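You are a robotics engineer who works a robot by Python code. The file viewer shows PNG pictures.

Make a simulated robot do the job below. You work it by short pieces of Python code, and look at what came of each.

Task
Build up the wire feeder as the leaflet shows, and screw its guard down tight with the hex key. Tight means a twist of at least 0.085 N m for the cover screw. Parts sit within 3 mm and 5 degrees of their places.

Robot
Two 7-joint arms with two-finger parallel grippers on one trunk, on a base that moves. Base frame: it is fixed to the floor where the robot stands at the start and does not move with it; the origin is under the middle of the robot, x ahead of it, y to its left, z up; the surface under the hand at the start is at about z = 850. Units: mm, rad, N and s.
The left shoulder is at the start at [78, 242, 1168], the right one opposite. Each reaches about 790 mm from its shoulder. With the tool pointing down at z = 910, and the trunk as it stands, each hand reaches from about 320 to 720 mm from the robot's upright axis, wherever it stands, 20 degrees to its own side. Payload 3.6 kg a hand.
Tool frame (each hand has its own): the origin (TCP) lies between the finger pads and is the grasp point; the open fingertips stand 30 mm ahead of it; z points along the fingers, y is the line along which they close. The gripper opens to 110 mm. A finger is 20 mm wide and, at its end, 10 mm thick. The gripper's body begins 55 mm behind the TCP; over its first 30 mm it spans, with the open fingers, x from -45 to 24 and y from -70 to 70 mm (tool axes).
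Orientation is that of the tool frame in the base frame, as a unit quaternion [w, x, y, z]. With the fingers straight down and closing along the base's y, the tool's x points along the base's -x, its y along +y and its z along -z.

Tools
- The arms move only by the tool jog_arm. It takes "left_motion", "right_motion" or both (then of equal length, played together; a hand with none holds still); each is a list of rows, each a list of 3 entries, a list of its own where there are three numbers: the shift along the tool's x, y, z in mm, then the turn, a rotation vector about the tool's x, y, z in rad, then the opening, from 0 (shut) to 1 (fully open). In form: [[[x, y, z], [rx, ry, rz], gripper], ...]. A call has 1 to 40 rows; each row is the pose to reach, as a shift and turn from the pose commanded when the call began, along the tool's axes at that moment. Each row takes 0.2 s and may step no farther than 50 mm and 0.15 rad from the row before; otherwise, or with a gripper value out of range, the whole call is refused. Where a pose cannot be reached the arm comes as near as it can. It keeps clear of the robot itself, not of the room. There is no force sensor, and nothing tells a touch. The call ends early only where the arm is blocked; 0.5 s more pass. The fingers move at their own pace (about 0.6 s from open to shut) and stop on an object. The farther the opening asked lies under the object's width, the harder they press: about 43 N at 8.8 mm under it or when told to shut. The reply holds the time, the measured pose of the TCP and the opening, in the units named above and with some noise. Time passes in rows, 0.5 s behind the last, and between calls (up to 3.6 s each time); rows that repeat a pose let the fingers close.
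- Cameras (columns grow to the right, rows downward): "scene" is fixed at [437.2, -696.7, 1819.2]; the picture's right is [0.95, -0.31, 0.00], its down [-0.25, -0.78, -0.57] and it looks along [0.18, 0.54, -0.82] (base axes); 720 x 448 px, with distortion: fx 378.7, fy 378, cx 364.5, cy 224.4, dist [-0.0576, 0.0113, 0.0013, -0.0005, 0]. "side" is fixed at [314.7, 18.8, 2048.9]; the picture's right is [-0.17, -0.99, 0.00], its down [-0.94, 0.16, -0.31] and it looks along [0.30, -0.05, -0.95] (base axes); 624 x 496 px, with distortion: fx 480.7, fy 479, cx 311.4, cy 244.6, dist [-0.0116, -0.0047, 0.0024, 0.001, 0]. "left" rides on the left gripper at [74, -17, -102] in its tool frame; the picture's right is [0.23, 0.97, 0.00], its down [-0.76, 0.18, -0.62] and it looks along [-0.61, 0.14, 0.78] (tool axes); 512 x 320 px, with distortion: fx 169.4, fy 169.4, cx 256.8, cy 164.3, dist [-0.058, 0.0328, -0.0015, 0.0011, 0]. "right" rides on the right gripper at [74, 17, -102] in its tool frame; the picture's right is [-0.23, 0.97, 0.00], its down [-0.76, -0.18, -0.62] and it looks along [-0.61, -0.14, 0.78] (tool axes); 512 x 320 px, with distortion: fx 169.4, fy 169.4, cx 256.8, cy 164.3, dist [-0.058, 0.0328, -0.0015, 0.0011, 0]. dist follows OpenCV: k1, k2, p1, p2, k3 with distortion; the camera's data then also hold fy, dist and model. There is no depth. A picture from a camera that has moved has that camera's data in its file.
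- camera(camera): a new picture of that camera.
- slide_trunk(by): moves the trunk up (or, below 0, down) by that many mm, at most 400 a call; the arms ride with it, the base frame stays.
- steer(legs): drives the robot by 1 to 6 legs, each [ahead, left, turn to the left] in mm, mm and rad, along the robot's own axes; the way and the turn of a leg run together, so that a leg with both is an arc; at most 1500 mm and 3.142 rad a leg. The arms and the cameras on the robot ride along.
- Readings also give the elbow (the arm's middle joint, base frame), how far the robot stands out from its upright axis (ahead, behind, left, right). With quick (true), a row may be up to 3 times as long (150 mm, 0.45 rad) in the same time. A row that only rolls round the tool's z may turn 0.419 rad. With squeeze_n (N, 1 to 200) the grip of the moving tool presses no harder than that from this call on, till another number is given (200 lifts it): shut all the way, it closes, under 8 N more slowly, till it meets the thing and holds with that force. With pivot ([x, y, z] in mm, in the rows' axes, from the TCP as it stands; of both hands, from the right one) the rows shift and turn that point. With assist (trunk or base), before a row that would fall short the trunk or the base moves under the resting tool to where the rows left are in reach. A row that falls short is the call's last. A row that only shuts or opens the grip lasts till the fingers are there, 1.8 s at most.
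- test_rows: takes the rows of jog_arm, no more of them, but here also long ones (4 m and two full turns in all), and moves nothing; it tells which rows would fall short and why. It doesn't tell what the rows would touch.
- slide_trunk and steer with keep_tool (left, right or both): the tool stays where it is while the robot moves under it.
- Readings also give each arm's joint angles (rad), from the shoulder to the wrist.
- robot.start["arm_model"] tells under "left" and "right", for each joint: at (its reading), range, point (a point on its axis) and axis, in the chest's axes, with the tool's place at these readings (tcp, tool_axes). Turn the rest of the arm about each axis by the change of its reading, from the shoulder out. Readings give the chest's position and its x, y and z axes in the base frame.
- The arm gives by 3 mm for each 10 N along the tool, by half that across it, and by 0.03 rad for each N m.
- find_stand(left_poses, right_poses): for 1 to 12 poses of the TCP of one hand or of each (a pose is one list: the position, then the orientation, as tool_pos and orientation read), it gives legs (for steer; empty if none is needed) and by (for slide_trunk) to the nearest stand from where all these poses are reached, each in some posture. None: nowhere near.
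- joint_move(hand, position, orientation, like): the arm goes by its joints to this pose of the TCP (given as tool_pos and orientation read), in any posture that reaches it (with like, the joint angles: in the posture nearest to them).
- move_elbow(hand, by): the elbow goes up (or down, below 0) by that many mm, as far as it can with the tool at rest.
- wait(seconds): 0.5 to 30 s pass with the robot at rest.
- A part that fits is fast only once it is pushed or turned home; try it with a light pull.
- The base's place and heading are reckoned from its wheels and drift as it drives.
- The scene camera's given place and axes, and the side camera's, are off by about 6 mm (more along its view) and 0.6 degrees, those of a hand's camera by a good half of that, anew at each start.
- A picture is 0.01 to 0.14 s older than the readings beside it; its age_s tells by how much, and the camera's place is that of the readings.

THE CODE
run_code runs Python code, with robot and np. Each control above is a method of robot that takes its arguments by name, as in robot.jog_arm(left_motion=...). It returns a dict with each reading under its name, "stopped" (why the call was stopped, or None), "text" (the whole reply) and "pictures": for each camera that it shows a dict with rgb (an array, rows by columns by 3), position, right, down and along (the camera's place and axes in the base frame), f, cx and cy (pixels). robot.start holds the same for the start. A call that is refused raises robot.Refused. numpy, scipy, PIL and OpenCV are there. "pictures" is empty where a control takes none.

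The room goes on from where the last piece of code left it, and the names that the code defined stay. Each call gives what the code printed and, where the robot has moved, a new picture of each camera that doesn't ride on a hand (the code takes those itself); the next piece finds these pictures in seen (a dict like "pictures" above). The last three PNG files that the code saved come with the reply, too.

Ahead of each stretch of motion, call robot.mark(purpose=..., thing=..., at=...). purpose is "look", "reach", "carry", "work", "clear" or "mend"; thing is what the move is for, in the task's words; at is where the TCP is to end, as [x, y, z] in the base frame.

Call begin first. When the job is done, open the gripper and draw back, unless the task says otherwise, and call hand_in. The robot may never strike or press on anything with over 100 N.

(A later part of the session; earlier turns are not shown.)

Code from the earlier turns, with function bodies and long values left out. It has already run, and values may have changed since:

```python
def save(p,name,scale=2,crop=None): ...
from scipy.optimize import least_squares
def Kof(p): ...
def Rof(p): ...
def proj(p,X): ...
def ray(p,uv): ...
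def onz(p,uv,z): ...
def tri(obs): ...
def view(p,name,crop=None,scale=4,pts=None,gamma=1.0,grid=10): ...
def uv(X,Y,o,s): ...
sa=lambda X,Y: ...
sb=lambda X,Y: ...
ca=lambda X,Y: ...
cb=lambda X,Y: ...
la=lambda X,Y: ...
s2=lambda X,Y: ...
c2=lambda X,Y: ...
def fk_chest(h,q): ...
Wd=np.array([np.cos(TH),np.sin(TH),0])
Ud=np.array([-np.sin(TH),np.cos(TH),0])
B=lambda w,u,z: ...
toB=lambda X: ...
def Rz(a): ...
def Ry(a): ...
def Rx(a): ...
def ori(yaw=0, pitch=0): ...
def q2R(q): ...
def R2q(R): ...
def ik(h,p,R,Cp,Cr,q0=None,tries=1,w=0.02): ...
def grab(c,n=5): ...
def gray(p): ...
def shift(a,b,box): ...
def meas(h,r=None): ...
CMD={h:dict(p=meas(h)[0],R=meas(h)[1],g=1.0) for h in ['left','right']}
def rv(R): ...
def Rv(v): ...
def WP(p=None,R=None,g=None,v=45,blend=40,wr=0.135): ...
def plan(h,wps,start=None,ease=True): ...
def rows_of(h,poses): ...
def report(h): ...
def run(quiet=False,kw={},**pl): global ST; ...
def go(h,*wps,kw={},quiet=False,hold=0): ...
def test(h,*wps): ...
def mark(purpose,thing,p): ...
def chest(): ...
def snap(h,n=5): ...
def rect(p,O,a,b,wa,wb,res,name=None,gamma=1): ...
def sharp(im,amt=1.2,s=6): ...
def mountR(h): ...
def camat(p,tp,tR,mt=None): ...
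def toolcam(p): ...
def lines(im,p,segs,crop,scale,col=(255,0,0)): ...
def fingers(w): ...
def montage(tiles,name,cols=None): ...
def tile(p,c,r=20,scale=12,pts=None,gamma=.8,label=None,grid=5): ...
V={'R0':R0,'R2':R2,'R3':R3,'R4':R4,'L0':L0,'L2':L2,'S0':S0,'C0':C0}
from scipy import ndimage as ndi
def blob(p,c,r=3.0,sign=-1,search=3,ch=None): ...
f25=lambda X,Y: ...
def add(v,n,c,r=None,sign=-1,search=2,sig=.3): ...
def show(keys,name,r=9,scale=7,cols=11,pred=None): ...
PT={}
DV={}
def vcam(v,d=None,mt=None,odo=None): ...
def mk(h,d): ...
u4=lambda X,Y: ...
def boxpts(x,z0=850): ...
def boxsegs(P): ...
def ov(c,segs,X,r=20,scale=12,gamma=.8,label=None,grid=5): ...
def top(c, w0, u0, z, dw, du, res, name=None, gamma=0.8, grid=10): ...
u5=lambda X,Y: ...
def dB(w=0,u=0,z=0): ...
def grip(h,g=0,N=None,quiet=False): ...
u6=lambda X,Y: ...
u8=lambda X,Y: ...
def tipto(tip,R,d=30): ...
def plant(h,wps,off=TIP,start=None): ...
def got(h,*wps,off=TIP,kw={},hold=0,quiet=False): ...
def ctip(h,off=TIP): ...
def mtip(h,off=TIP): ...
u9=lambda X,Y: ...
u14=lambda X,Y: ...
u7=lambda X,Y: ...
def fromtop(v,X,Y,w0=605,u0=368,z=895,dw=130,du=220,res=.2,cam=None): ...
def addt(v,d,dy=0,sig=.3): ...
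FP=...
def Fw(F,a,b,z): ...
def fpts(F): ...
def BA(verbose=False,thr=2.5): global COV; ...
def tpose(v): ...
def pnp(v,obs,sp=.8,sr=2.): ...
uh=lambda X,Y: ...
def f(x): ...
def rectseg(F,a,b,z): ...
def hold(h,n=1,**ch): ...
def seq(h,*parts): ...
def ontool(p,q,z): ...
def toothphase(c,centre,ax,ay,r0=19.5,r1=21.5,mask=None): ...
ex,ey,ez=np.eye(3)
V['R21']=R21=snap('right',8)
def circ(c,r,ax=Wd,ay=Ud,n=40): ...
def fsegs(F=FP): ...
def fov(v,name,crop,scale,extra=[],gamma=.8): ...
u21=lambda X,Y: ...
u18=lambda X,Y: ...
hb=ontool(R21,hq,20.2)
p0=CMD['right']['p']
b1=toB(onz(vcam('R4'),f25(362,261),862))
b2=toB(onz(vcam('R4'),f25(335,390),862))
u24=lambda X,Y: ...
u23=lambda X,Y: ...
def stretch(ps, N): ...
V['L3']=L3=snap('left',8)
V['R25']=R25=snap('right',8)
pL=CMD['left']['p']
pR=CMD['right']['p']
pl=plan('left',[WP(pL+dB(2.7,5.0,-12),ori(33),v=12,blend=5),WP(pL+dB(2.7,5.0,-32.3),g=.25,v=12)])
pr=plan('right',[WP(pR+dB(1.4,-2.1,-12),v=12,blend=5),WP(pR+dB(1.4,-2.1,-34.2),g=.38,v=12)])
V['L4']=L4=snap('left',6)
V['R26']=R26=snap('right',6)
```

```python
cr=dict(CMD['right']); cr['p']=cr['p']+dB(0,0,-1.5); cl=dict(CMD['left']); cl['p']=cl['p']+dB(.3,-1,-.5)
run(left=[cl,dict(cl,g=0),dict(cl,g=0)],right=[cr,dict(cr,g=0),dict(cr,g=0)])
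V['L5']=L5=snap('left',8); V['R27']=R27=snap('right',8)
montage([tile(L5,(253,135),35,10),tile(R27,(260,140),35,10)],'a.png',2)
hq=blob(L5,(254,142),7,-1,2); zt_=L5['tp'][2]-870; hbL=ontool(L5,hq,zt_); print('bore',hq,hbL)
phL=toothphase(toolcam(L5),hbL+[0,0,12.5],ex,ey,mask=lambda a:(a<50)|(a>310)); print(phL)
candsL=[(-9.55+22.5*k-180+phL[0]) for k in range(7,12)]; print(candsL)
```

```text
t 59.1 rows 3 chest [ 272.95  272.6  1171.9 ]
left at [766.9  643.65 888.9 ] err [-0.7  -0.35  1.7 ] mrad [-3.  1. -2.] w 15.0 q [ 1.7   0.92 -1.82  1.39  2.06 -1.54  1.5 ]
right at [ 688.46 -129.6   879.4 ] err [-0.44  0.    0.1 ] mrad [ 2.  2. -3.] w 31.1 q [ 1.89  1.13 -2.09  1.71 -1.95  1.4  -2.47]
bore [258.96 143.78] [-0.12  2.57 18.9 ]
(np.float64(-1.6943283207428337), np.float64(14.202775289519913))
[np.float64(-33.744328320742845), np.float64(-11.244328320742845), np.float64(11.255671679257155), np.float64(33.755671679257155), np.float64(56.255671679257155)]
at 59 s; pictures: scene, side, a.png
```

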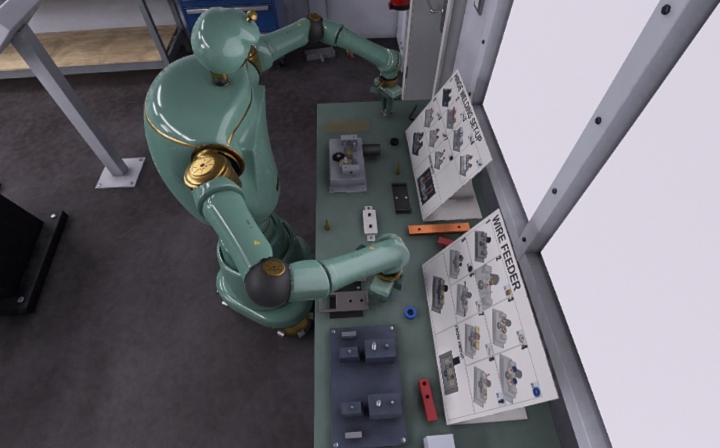

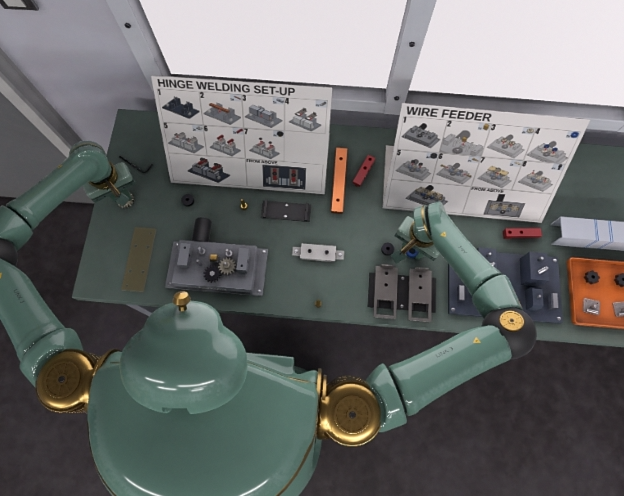

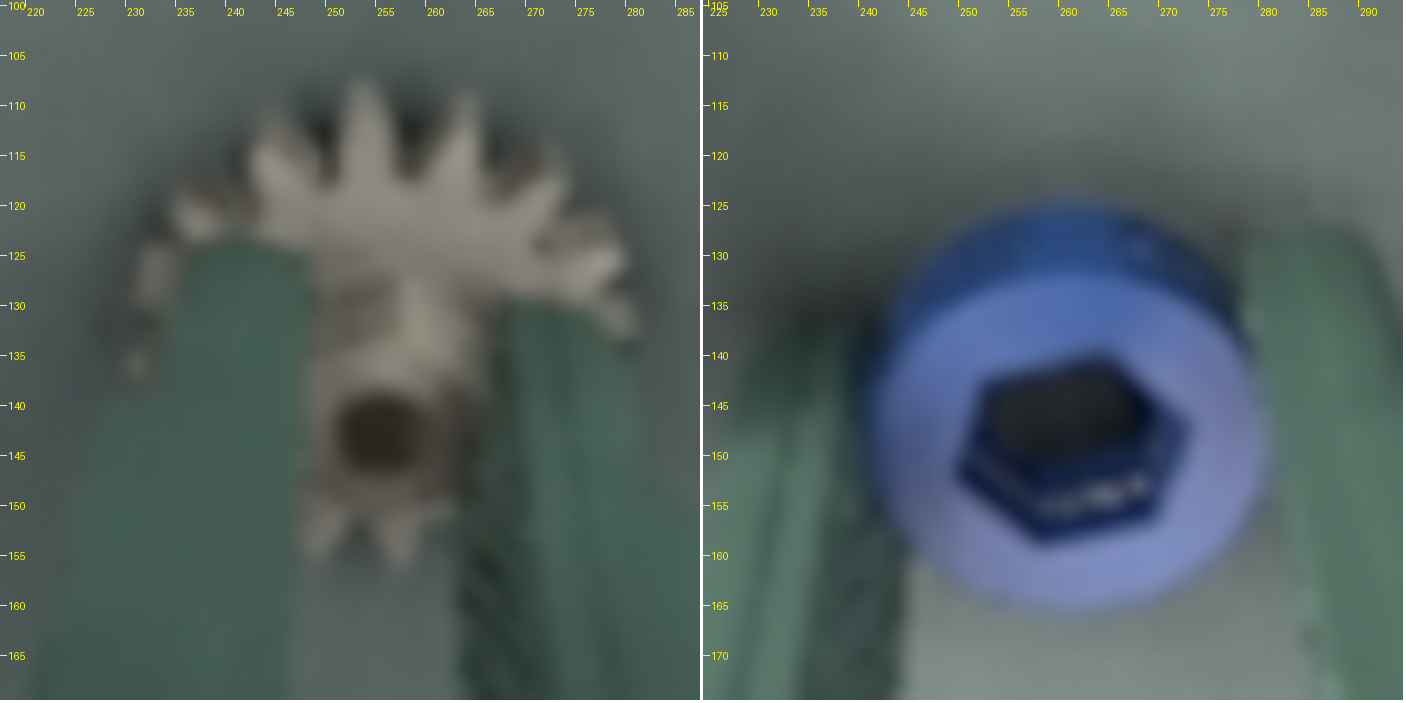

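```python
def edgefit(c,curve,x0,pol=0,search=2.0,prior=None,iters=4,ch=None,minstr=2.0,ret=False,thr=.3):
    """curve(x)->(pts Nx3, outward pts Nx3). pol: +1 brighter outside, -1 darker outside, 0 colour gradient."""
    img=np.asarray(c['rgb'],np.float32); chans=[img[...,i] for i in range(3)] if pol==0 else [img.mean(2) if ch is None else ch(img)]
    x=np.array(x0,float); ts=np.arange(-search-1,search+1.01,.1)
    for it in range(iters):
        P,T=curve(x); q=proj(c,P); t=proj(c,P+T*.01)-q; t/=np.linalg.norm(t,axis=1)[:,None]
        n=np.stack([t[:,1],-t[:,0]],1)*HAND(c)
        S=q[:,None,:]+ts[None,:,None]*n[:,None,:]
        G=[ndi.gaussian_filter1d(ndi.map_coordinates(a,[S[...,1],S[...,0]],order=3,mode='nearest'),4,axis=1,order=1)*10 for a in chans]
        G=np.sqrt(sum(g*g for g in G)/3) if pol==0 else G[0]*pol
        G2=G*(np.abs(ts)<=search)*np.exp(-.5*(ts/(search*1.2))**2); k=G2.argmax(1)
        for _ in range(6):
            i=np.arange(len(k)); k=np.clip(k+(G[i,np.minimum(k+1,len(ts)-1)]>G[i,k])*1-(G[i,np.maximum(k-1,0)]>G[i,k])*1,0,len(ts)-1)
        st_=G[i,k]; E=q+n*ts[k][:,None]; w=np.clip(st_/max(np.percentile(st_,70),1e-6),0,1)*(st_>minstr)*(np.abs(ts[k])<search+.5)
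        def f(x):
            r=w*((proj(c,curve(x)[0])-E)*n).sum(1); return r if prior is None else np.r_[r,prior(x)]
        s=least_squares(f,x,loss='cauchy',f_scale=thr); x=s.x
    r=s.fun[:len(w)][w>0]
    return (x,np.sqrt((r**2).mean()),E[w>0]) if ret else x
HAND=lambda c:1
def fitcirc(c,C,r,ax=ex,ay=ey,pol=0,rng=[(0,360)],fixr=None,search=2,ch=None,show=None):
    an=np.radians(np.concatenate([np.arange(a,b,6.) for a,b in rng])); D=np.cos(an)[:,None]*ax+np.sin(an)[:,None]*ay; T=-np.sin(an)[:,None]*ax+np.cos(an)[:,None]*ay
    q=proj(c,[C+r*D[0],C+(r+.01)*D[0],C+r*D[0]+.01*T[0]]); t=q[2]-q[0]
    if np.dot([t[1],-t[0]],q[1]-q[0])<0: T=-T
    cur=lambda x:(C+x[0]*ax+x[1]*ay+x[2]*D,T)
    x,rms,E=edgefit(c,cur,[0,0,r],pol,search,prior=(lambda x:[(x[2]-r)*fixr]) if fixr else None,ch=ch,ret=True)
    Cn=C+x[0]*ax+x[1]*ay
    if show is not None:
        q=proj(c,Cn)[0]; rr=int(np.abs(proj(c,circ(Cn,x[2],ax,ay))-q).max()+6); qq=np.round(q).astype(int); cr=(qq[0]-rr,qq[1]-rr,qq[0]+rr,qq[1]+rr); sc=int(240/rr)
        show.append(lines(view(c,None,cr,sc,E,.7,0),c,[circ(Cn,x[2],ax,ay)],cr,sc,(0,255,0)))
    return Cn,x[2],rms
sh=[]
hbL,r_,e_=fitcirc(toolcam(L5),ontool(L5,(255.3,142.8),18.9),4.2,pol=1,search=1.5,show=sh); print(hbL,r_,e_)
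print(fitcirc(toolcam(R21),hb,4.2,pol=1,search=1.5,show=sh))
phL=toothphase(toolcam(L5),hbL+[0,0,12.5],ex,ey,mask=lambda a:(a<50)|(a>310)); print(phL)
candsL=[(-9.55+22.5*k-180+phL[0]) for k in range(7,12)]; print(candsL)
HGL=hbL+[0,0,20]; ywL=min(candsL,key=lambda y:abs(y-28)); Rg=ori(ywL); pt=PT['pLf']-Rg@HGL
mark("carry","gear",pt-dB(z=35))
p0=CMD['left']['p']
go('left',WP(p0+dB(z=60),v=25,blend=35),WP(pt+dB(40,70,38),Rg,blend=50,v=40),WP(pt+dB(.5,1,24),blend=10,v=25),WP(pt+dB(.5,1,6),v=10))
V['L6']=L6=snap('left',8)
view(L6,'a.png',None,2.5,grid=50); fov('L6','b.png',(100,10,340,200),6); montage(sh,'c.png')
```

```text
[ 0.19 -0.24 18.9 ] 3.962266702644679 0.17079547501447018
(array([ 0.64, -0.24, 20.2 ]), np.float64(4.028724440253395), np.float64(0.11553716794519962))
(np.float64(5.798289028695087), np.float64(15.720235621018277))
[np.float64(-26.251710971304924), np.float64(-3.7517109713049246), np.float64(18.748289028695076), np.float64(41.248289028695076), np.float64(63.748289028695076)]
t 62.4 rows 14 chest [ 272.15  273.32 1173.5 ]
left at [597.6 405.6 969.8] err [1.27 1.7  0.21] mrad [-6.  0.  4.] w 15.0 q [ 1.97  0.67 -1.87  2.21  2.1  -1.59  2.31]
at 62 s; pictures: scene, side, a.png, b.png, c.png
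```

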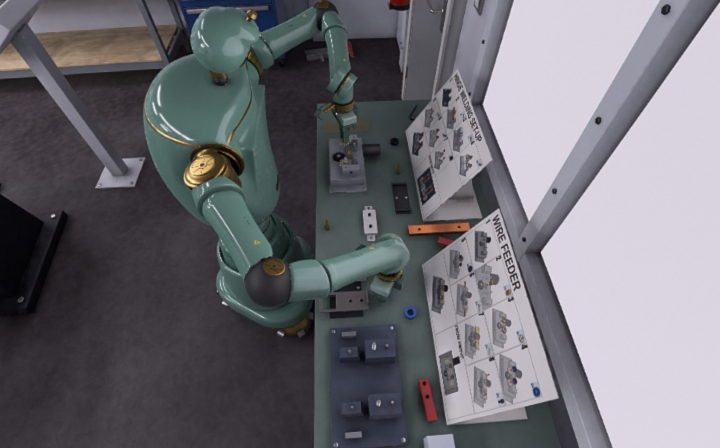

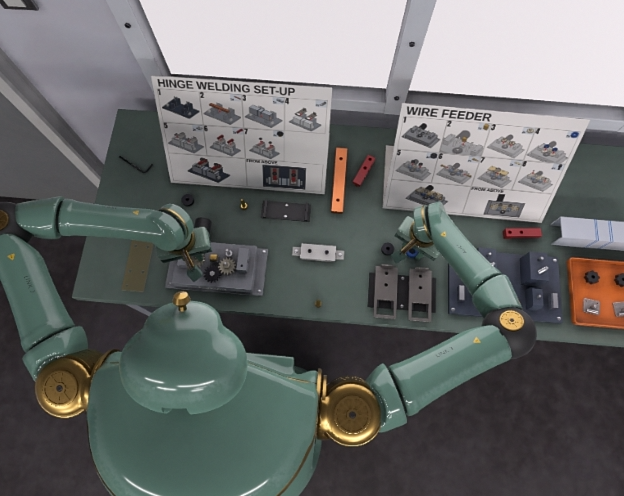

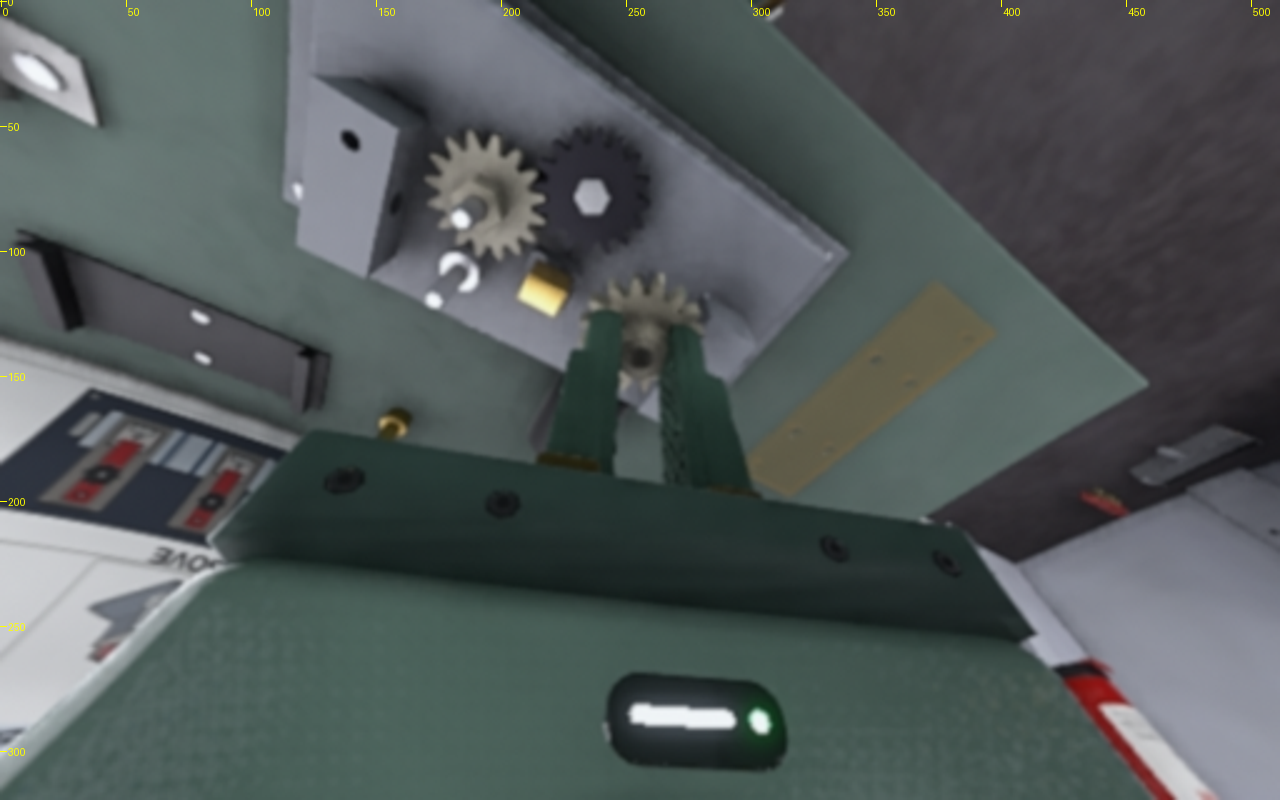

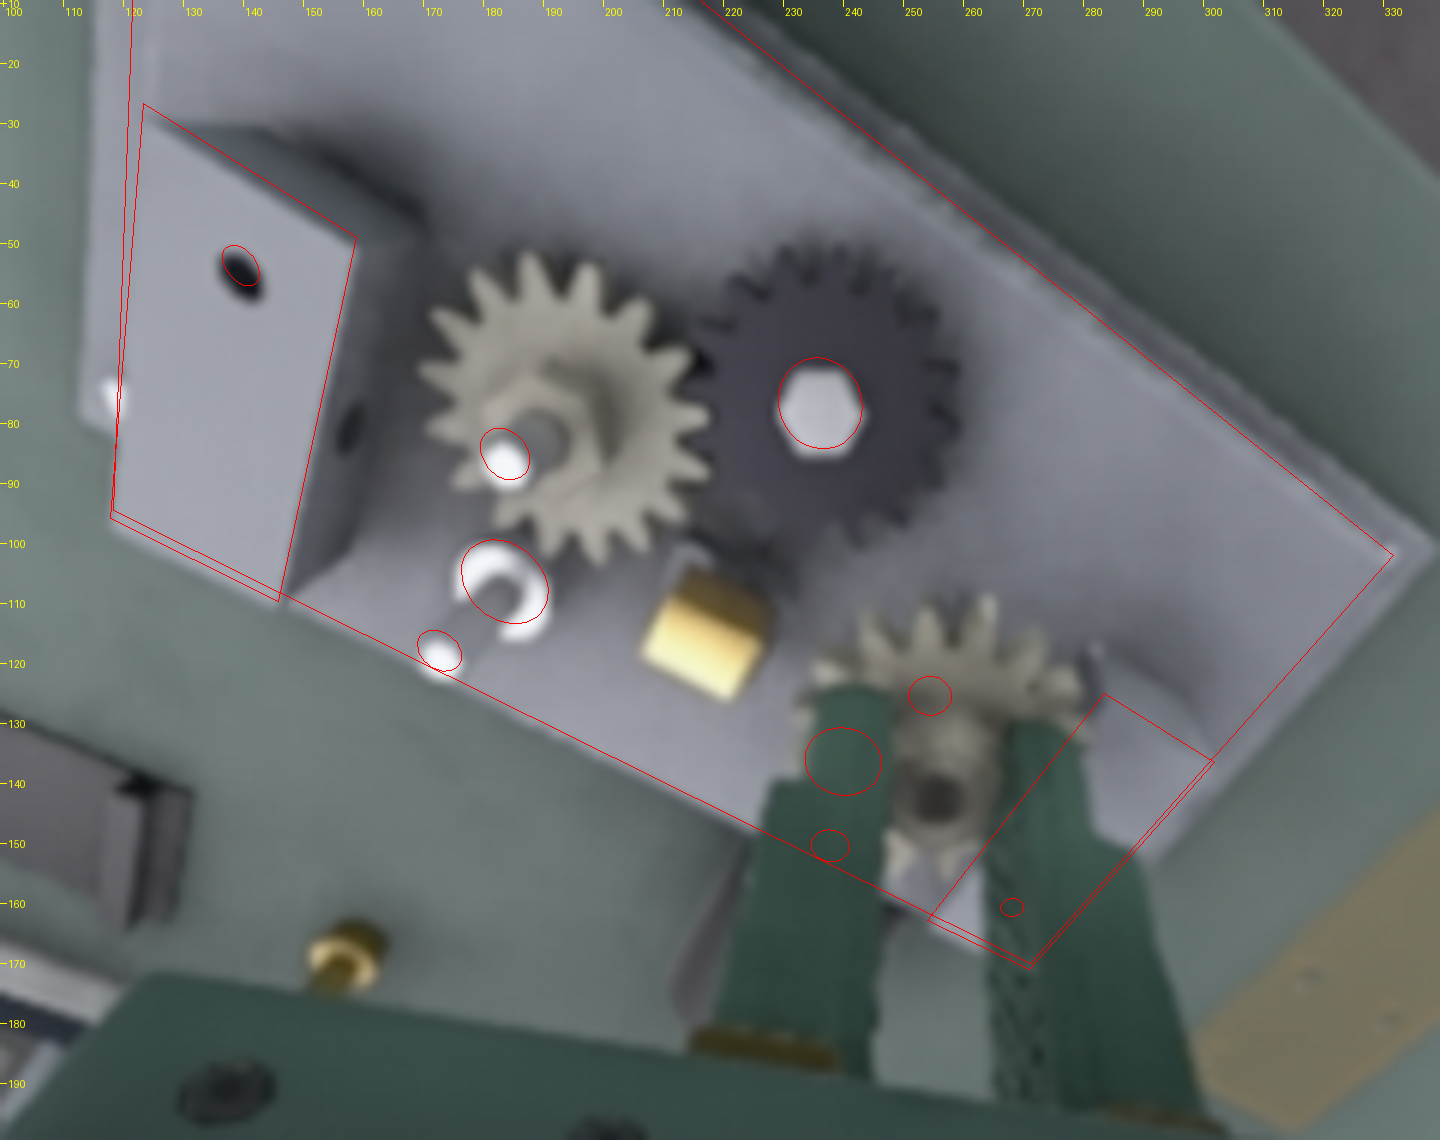

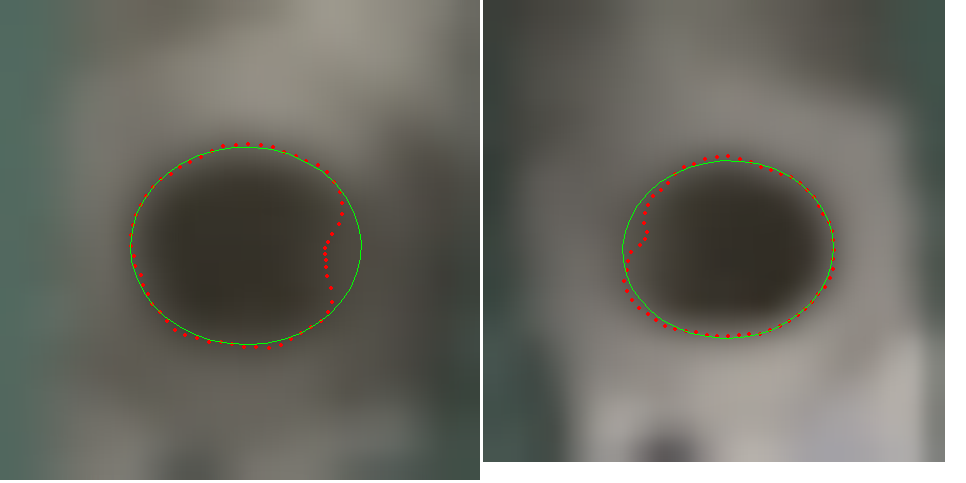

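```python
u6_=lambda X,Y:uv(X,Y,(100,10),6)
add('L6','holeR',u6_(242,278),6)
for n,c in {'pRf':(505,466),'pRr':(441,661)}.items(): add('L6',n,u6_(*c),sig=.35)
for n,c in {'cap':(821,413),'colR':(503,592),'bRif':(356,245),'bRof':(146,116),'bRir':(279,607),'bRor':(112,526),'wRi':(349,429),'bLir':(933,925)}.items(): add('L6',n,u6_(*c),sig=.5)
BA()
p,R=tpose('L6'); print('corr',toB(DV['L6'][:3]),toB(DV['L6'][3:]))
z5=L5['tp'][2]-870
hbL=fitcirc(toolcam(L6),hbL,4.0,pol=1,search=1.5,fixr=3)[0]; print(hbL, fitcirc(toolcam(L5),hbL,4.0,pol=1,search=1.5,fixr=3)[0]); HGL=hbL+[0,0,20]
print('d',toB(PT['pLf']-(p+R@HGL)))
# check of the hub height from the left camera: gear tip circle radius
for v in ['L4','L5']: print(v,V[v]['tp'][2])
print(toothphase(vcam('L6'),PT['pRf']-[0,0,27.2],Wd,Ud))
c=dict(vcam('L6')); c['rgb']=255-c['rgb']; print('drive',toothphase(c,Fw(FP,FP['ca'],0,896),Wd,Ud,mask=lambda a:(a>40)&(a<200)))
fov('L6','b.png',(100,10,340,200),6)
```

```text
chi2 206.6 dof 510 L [-1.82  0.18  0.78 -6.22 -3.76 -3.09] R [ 0.19 -4.17  7.69 -1.47  1.39 -1.97] sd [0.34 0.23 0.54 1.16 1.71 1.27 0.32 0.18 0.53 1.01 1.44 1.1 ] [ 0.91  9.68 30.14]
w=612.42(0.25) u=368.75(0.26) yaw=0.11(0.07) zt=887.93(1.13) zb=914.93(0.60) zp=924.92(0.61) bi=60.88(0.13) bo=85.09(0.17) ah=28.20(0.08) ha=16.96(0.09) hb=73.11(0.15) pf=-16.57(0.12) pr=16.56(0.11) pb=34.05(0.10) zr=897.72(0.75) ra=8.98(0.14) rb=11.02(0.15) ca=-38.74(0.16) zc=898.85(0.67) zcol=895.93(0.76) tf=-69.22(0.77) tr=44.79(0.42) tb=99.23(0.41) zw=903.64(0.73)
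C0 [-1.04 -4.76 -4.35] [ 5.11 -6.74 -3.91] n 29 rms 0.21 [('pLr', [-0.1, -0.8])]
corr [-0.7  -0.4  -0.57] [ 0.22  0.08 -0.47]
[ 0.23 -0.28 18.9 ] [ 0.25 -0.27 18.9 ]
d [-0.98 -1.84 -5.42]
L4 889.5
L5 888.9
(np.float64(11.032482558544812), np.float64(18.473647588984083))
drive (np.float64(1.9324670159514166), np.float64(2.347039607701019))
at 62 s; pictures: b.png
```

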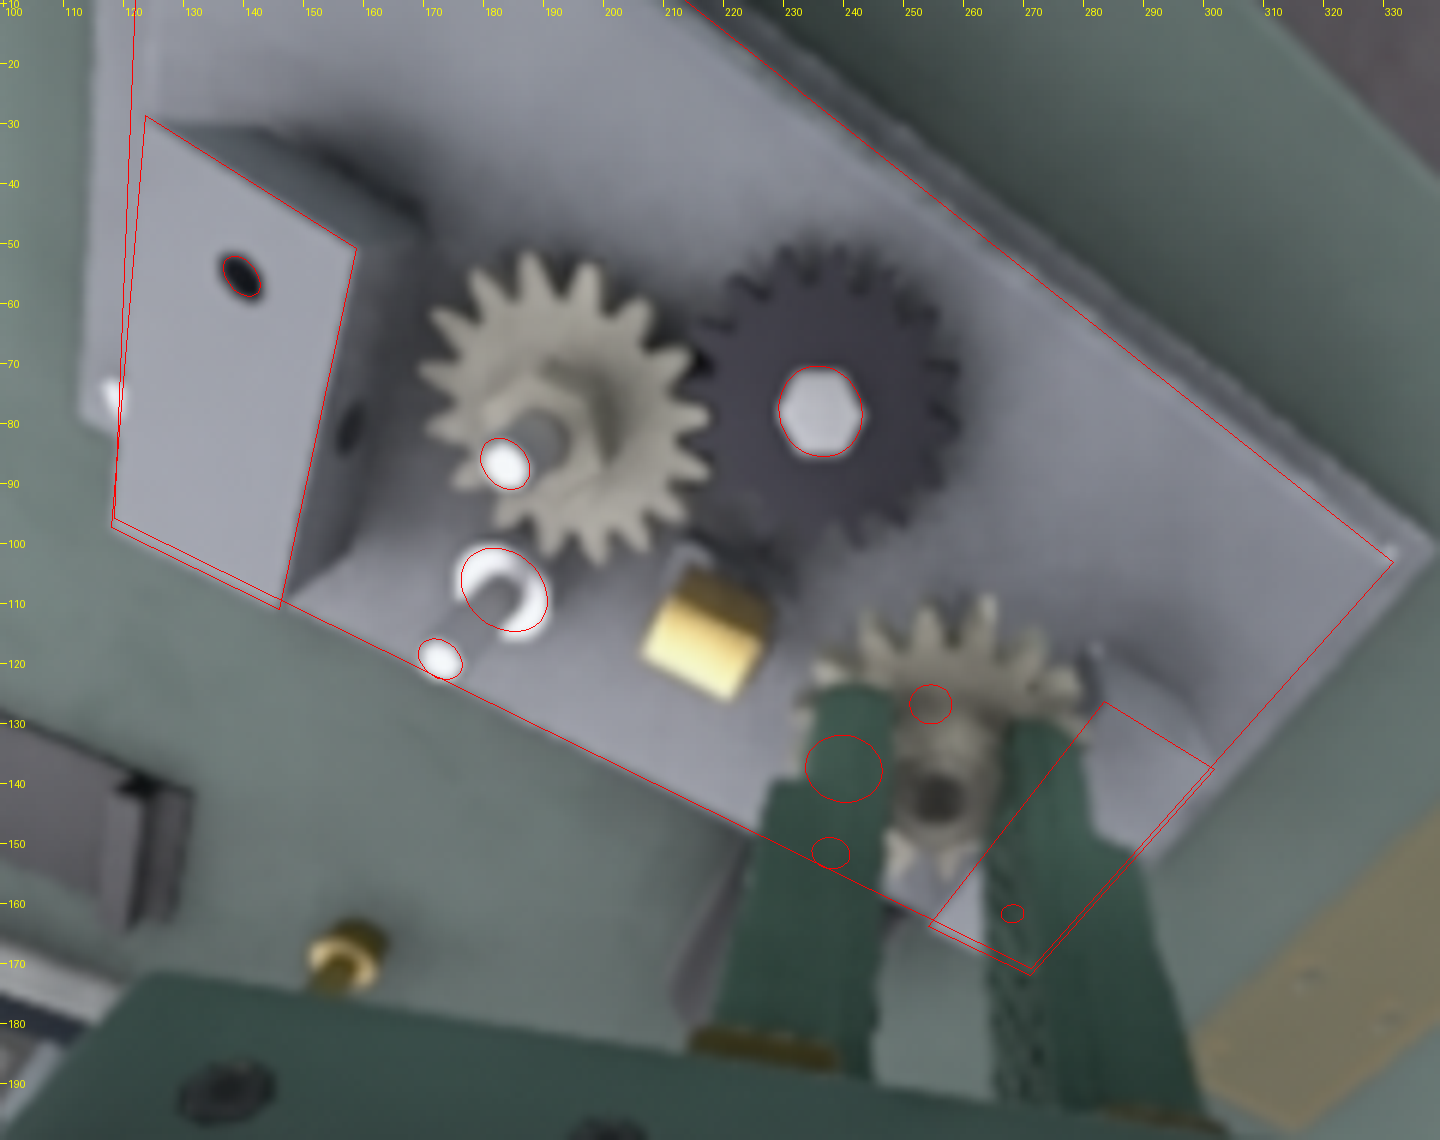

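```python
p0=CMD['left']['p']
go('left',WP(p0+dB(-1.1,-1.9,-3),v=4,blend=0),WP(p0+dB(-1.1,-1.9,-11.5),v=3))
V['L7']=L7=snap('left',6); fov('L7','b.png',(100,10,340,200),6)
```

```text
t 63.6 rows 5 chest [ 272.36  273.69 1173.5 ]
left at [595.34 402.74 959.3 ] err [0.12 0.74 1.21] mrad [-2. -1.  2.] w 15.0 q [ 1.95  0.65 -1.88  2.21  2.07 -1.58  2.33]
at 64 s; pictures: scene, side, b.png
```

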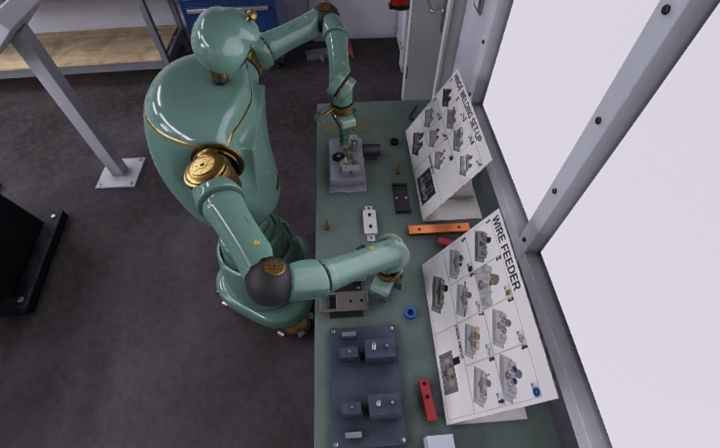

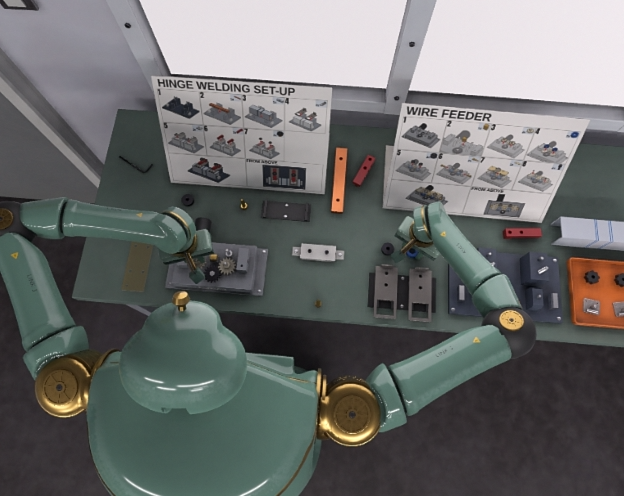

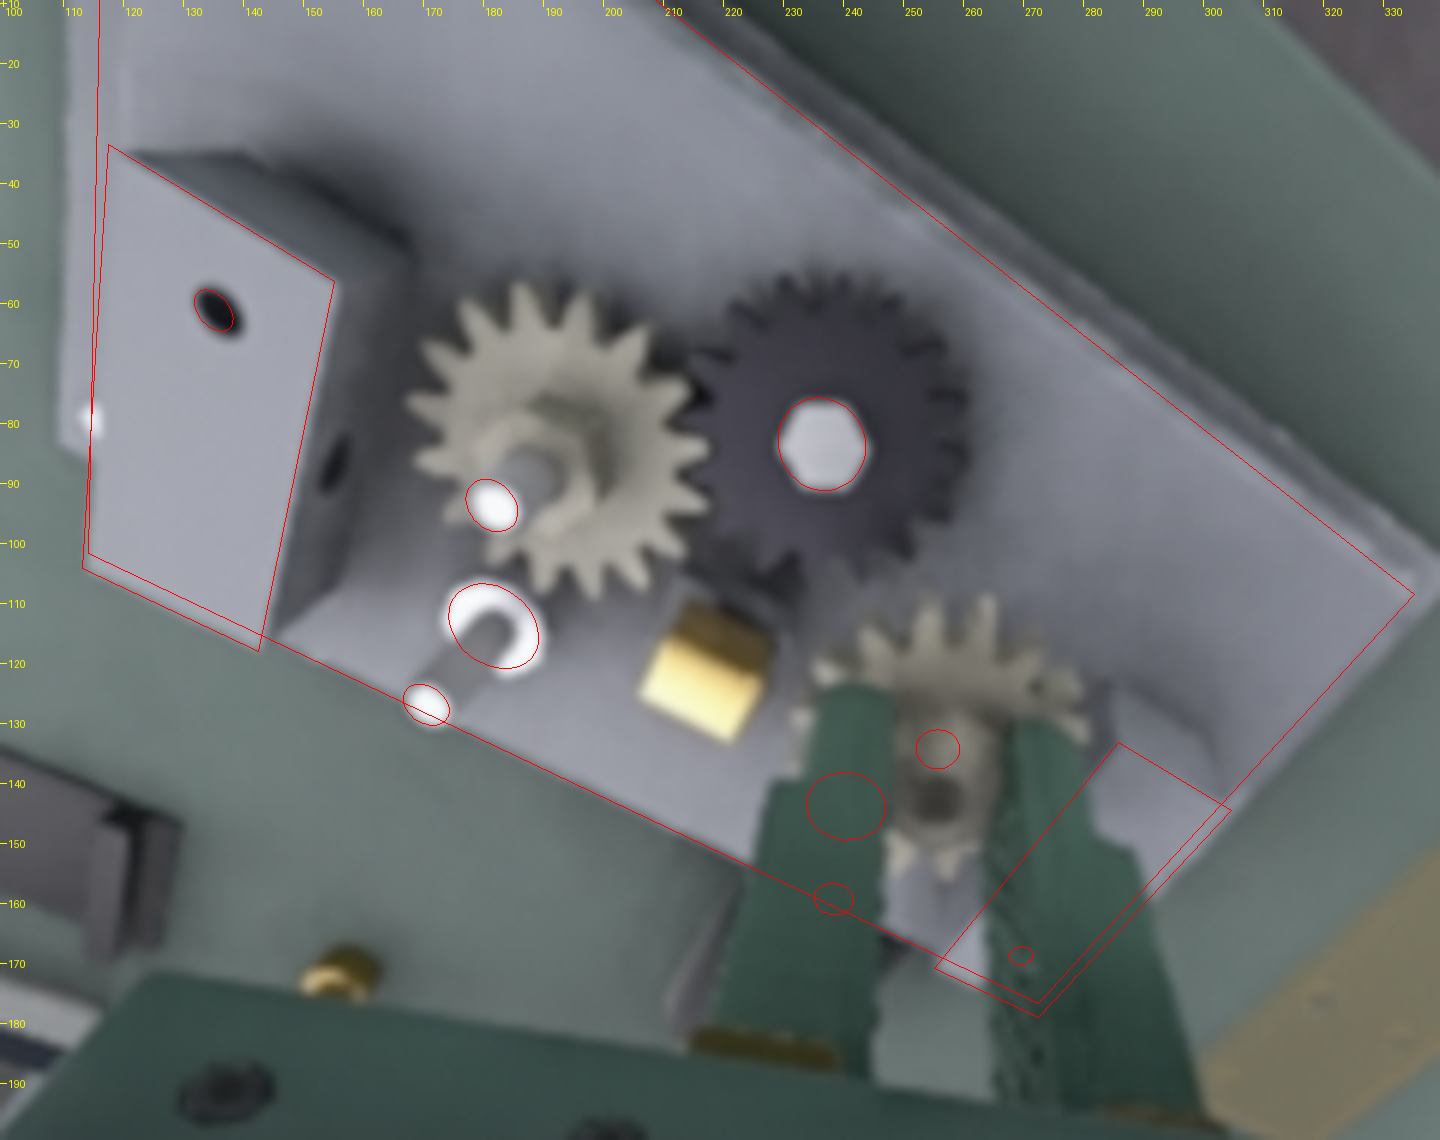

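```python
p0=CMD['left']['p']
go('left',WP(p0+dB(0,0,-20),v=10,blend=0),WP(p0+dB(0,0,-33),v=4))
V['L8']=L8=snap('left',6); view(L8,'a.png',(170,50,320,190),8,gamma=.7)
```

```text
t 65.2 rows 7 chest [ 272.29  273.57 1173.6 ]
left at [594.86 401.79 929.2 ] err [-0.36 -0.21  4.11] mrad [-3. -3.  2.] w 14.9 q [ 1.87  0.65 -1.91  2.2   1.96 -1.54  2.33]
at 65 s; pictures: scene, side, a.png
```

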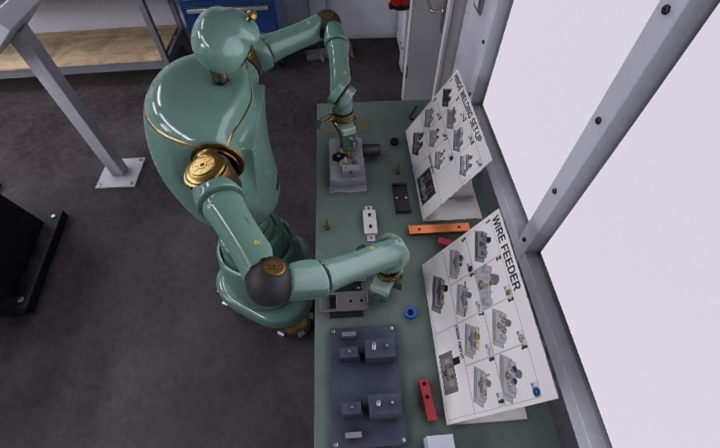

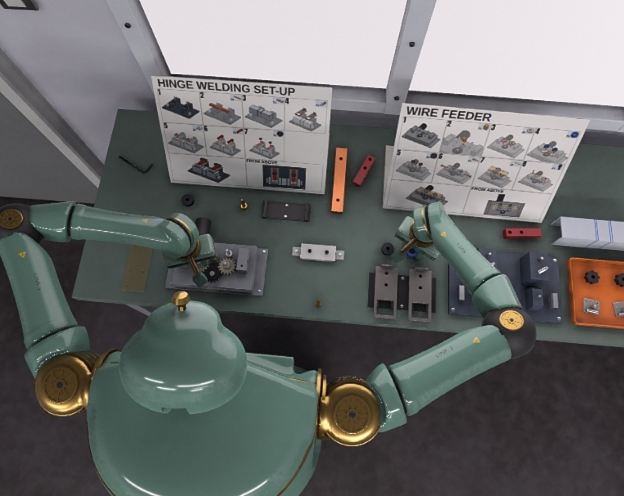

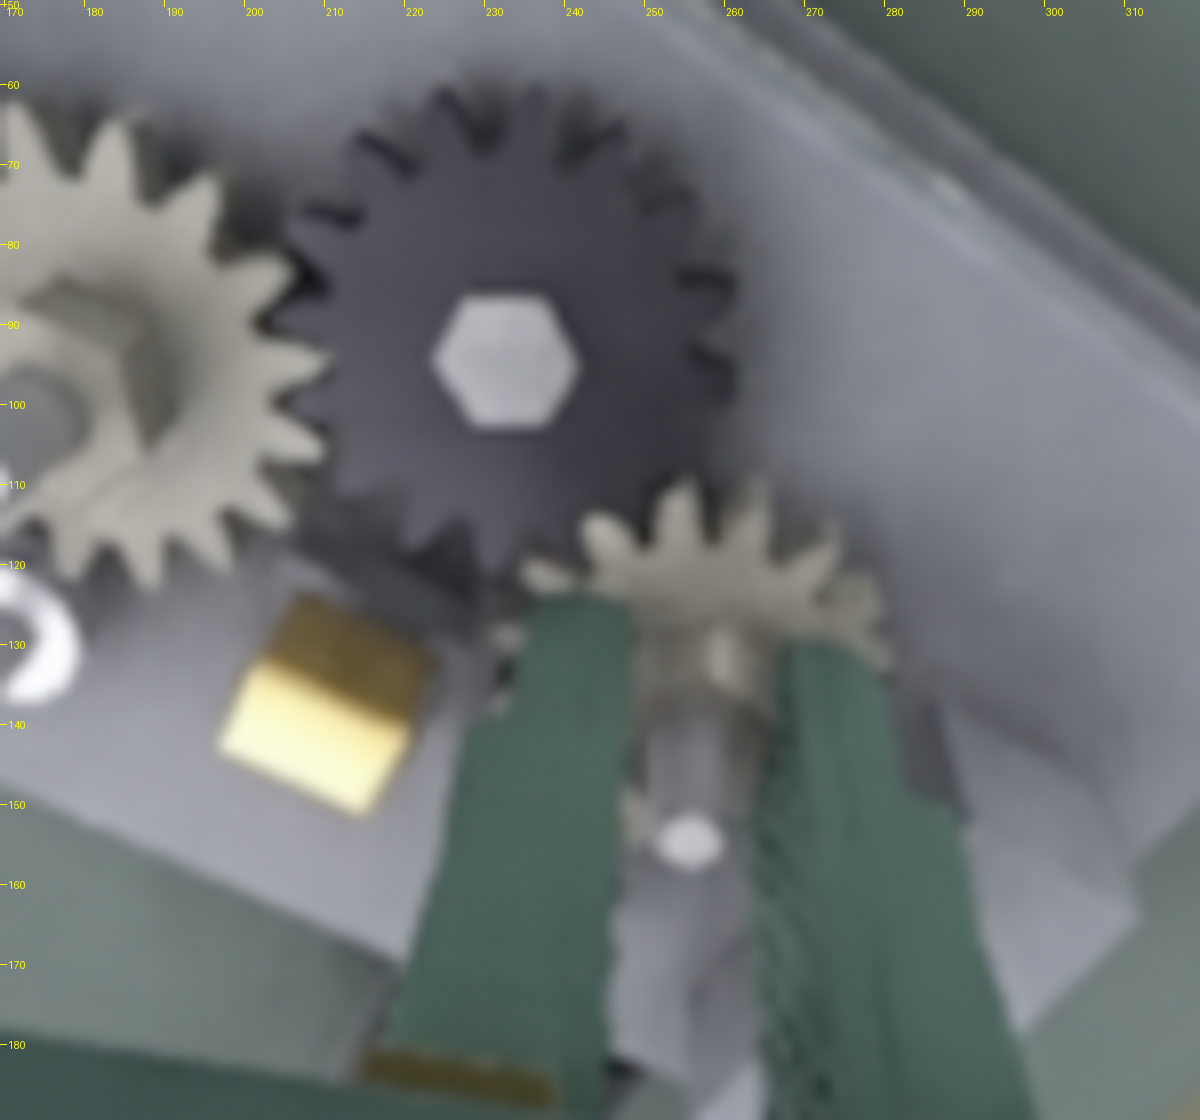

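```python
u8_=lambda X,Y:uv(X,Y,(170,50),8)
add('L8','cap',u8_(506,361),sig=.35); add('L8','pLf',u8_(691,842),sig=.35); add('L8','bLof',u8_(1141,913),sig=.5)
p0=CMD['left']['p']
mark("clear","gear",p0+dB(z=50))
run(left=seq('left',[WP(p0+dB(0,0,3.2),v=7)],('g',0.205,2),[WP(p0+dB(0,0,52),v=30)]))
V['L9']=L9=snap('left',8)
fov('L9','a.png',(100,10,340,200),6)
def hexcurve(C,ax,ay,sides=range(6)):
    def cur(x):
        P=[];T=[]
        for k in sides:
            a=np.radians(x[3]+60*k); n=np.cos(a)*ax+np.sin(a)*ay; t=-np.sin(a)*ax+np.cos(a)*ay
            for s_ in np.linspace(-.4,.4,7): P.append(C+x[0]*ax+x[1]*ay+n*x[2]+t*s_*x[2]); T.append(t)
        return np.array(P),np.array(T)
    return cur
def hexseg(C,x,ax,ay): a=np.radians(x[3]+30+60*np.arange(7)); return C+x[0]*ax+x[1]*ay+x[2]/np.cos(np.pi/6)*(np.cos(a)[:,None]*ax+np.sin(a)[:,None]*ay)
sh=[]
zr=R26['tp'][2]-1.5-862
tcr=toolcam(R27); C=ontool(R27,(261.3,149.3),zr)
Cb,rb,e_=fitcirc(tcr,C,16,pol=0,rng=[(-55,55),(135,225)],show=sh); print('blue outer',Cb,rb,e_)
xh,rms,E=edgefit(tcr,hexcurve(C,ex,ey),[0,0,8.3,0],ret=True); print('hex',C+xh[0]*ex+xh[1]*ey,xh,rms)
sh.append(ov(tcr,[hexseg(C,xh,ex,ey)],C,20,12))
for v,n in [('L9','pLf'),('L9','pRf'),('L8','pRf'),('R24','pRf')]:
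    P=toB(PT[n]); sh.append(top(vcam(v),P[0],P[1],910.2,48,48,.1))
montage(sh,'b.png',3)
```

```text
t 67.1 rows 6 chest [ 272.17  273.23 1173.5 ]
left at [594.57 402.13 978.3 ] err [-0.66  0.13  1.21] mrad [-4. -1.  2.] w 22.8 q [ 2.    0.66 -1.87  2.22  2.13 -1.59  2.33]
blue outer [ 0.38 -0.24 18.9 ] 15.78427350245896 0.09551001812690686
hex [ 0.16 -0.17 18.9 ] [-0.55 -0.05  8.45 -2.31] 0.1132597128890531
at 67 s; pictures: scene, side, a.png, b.png
```

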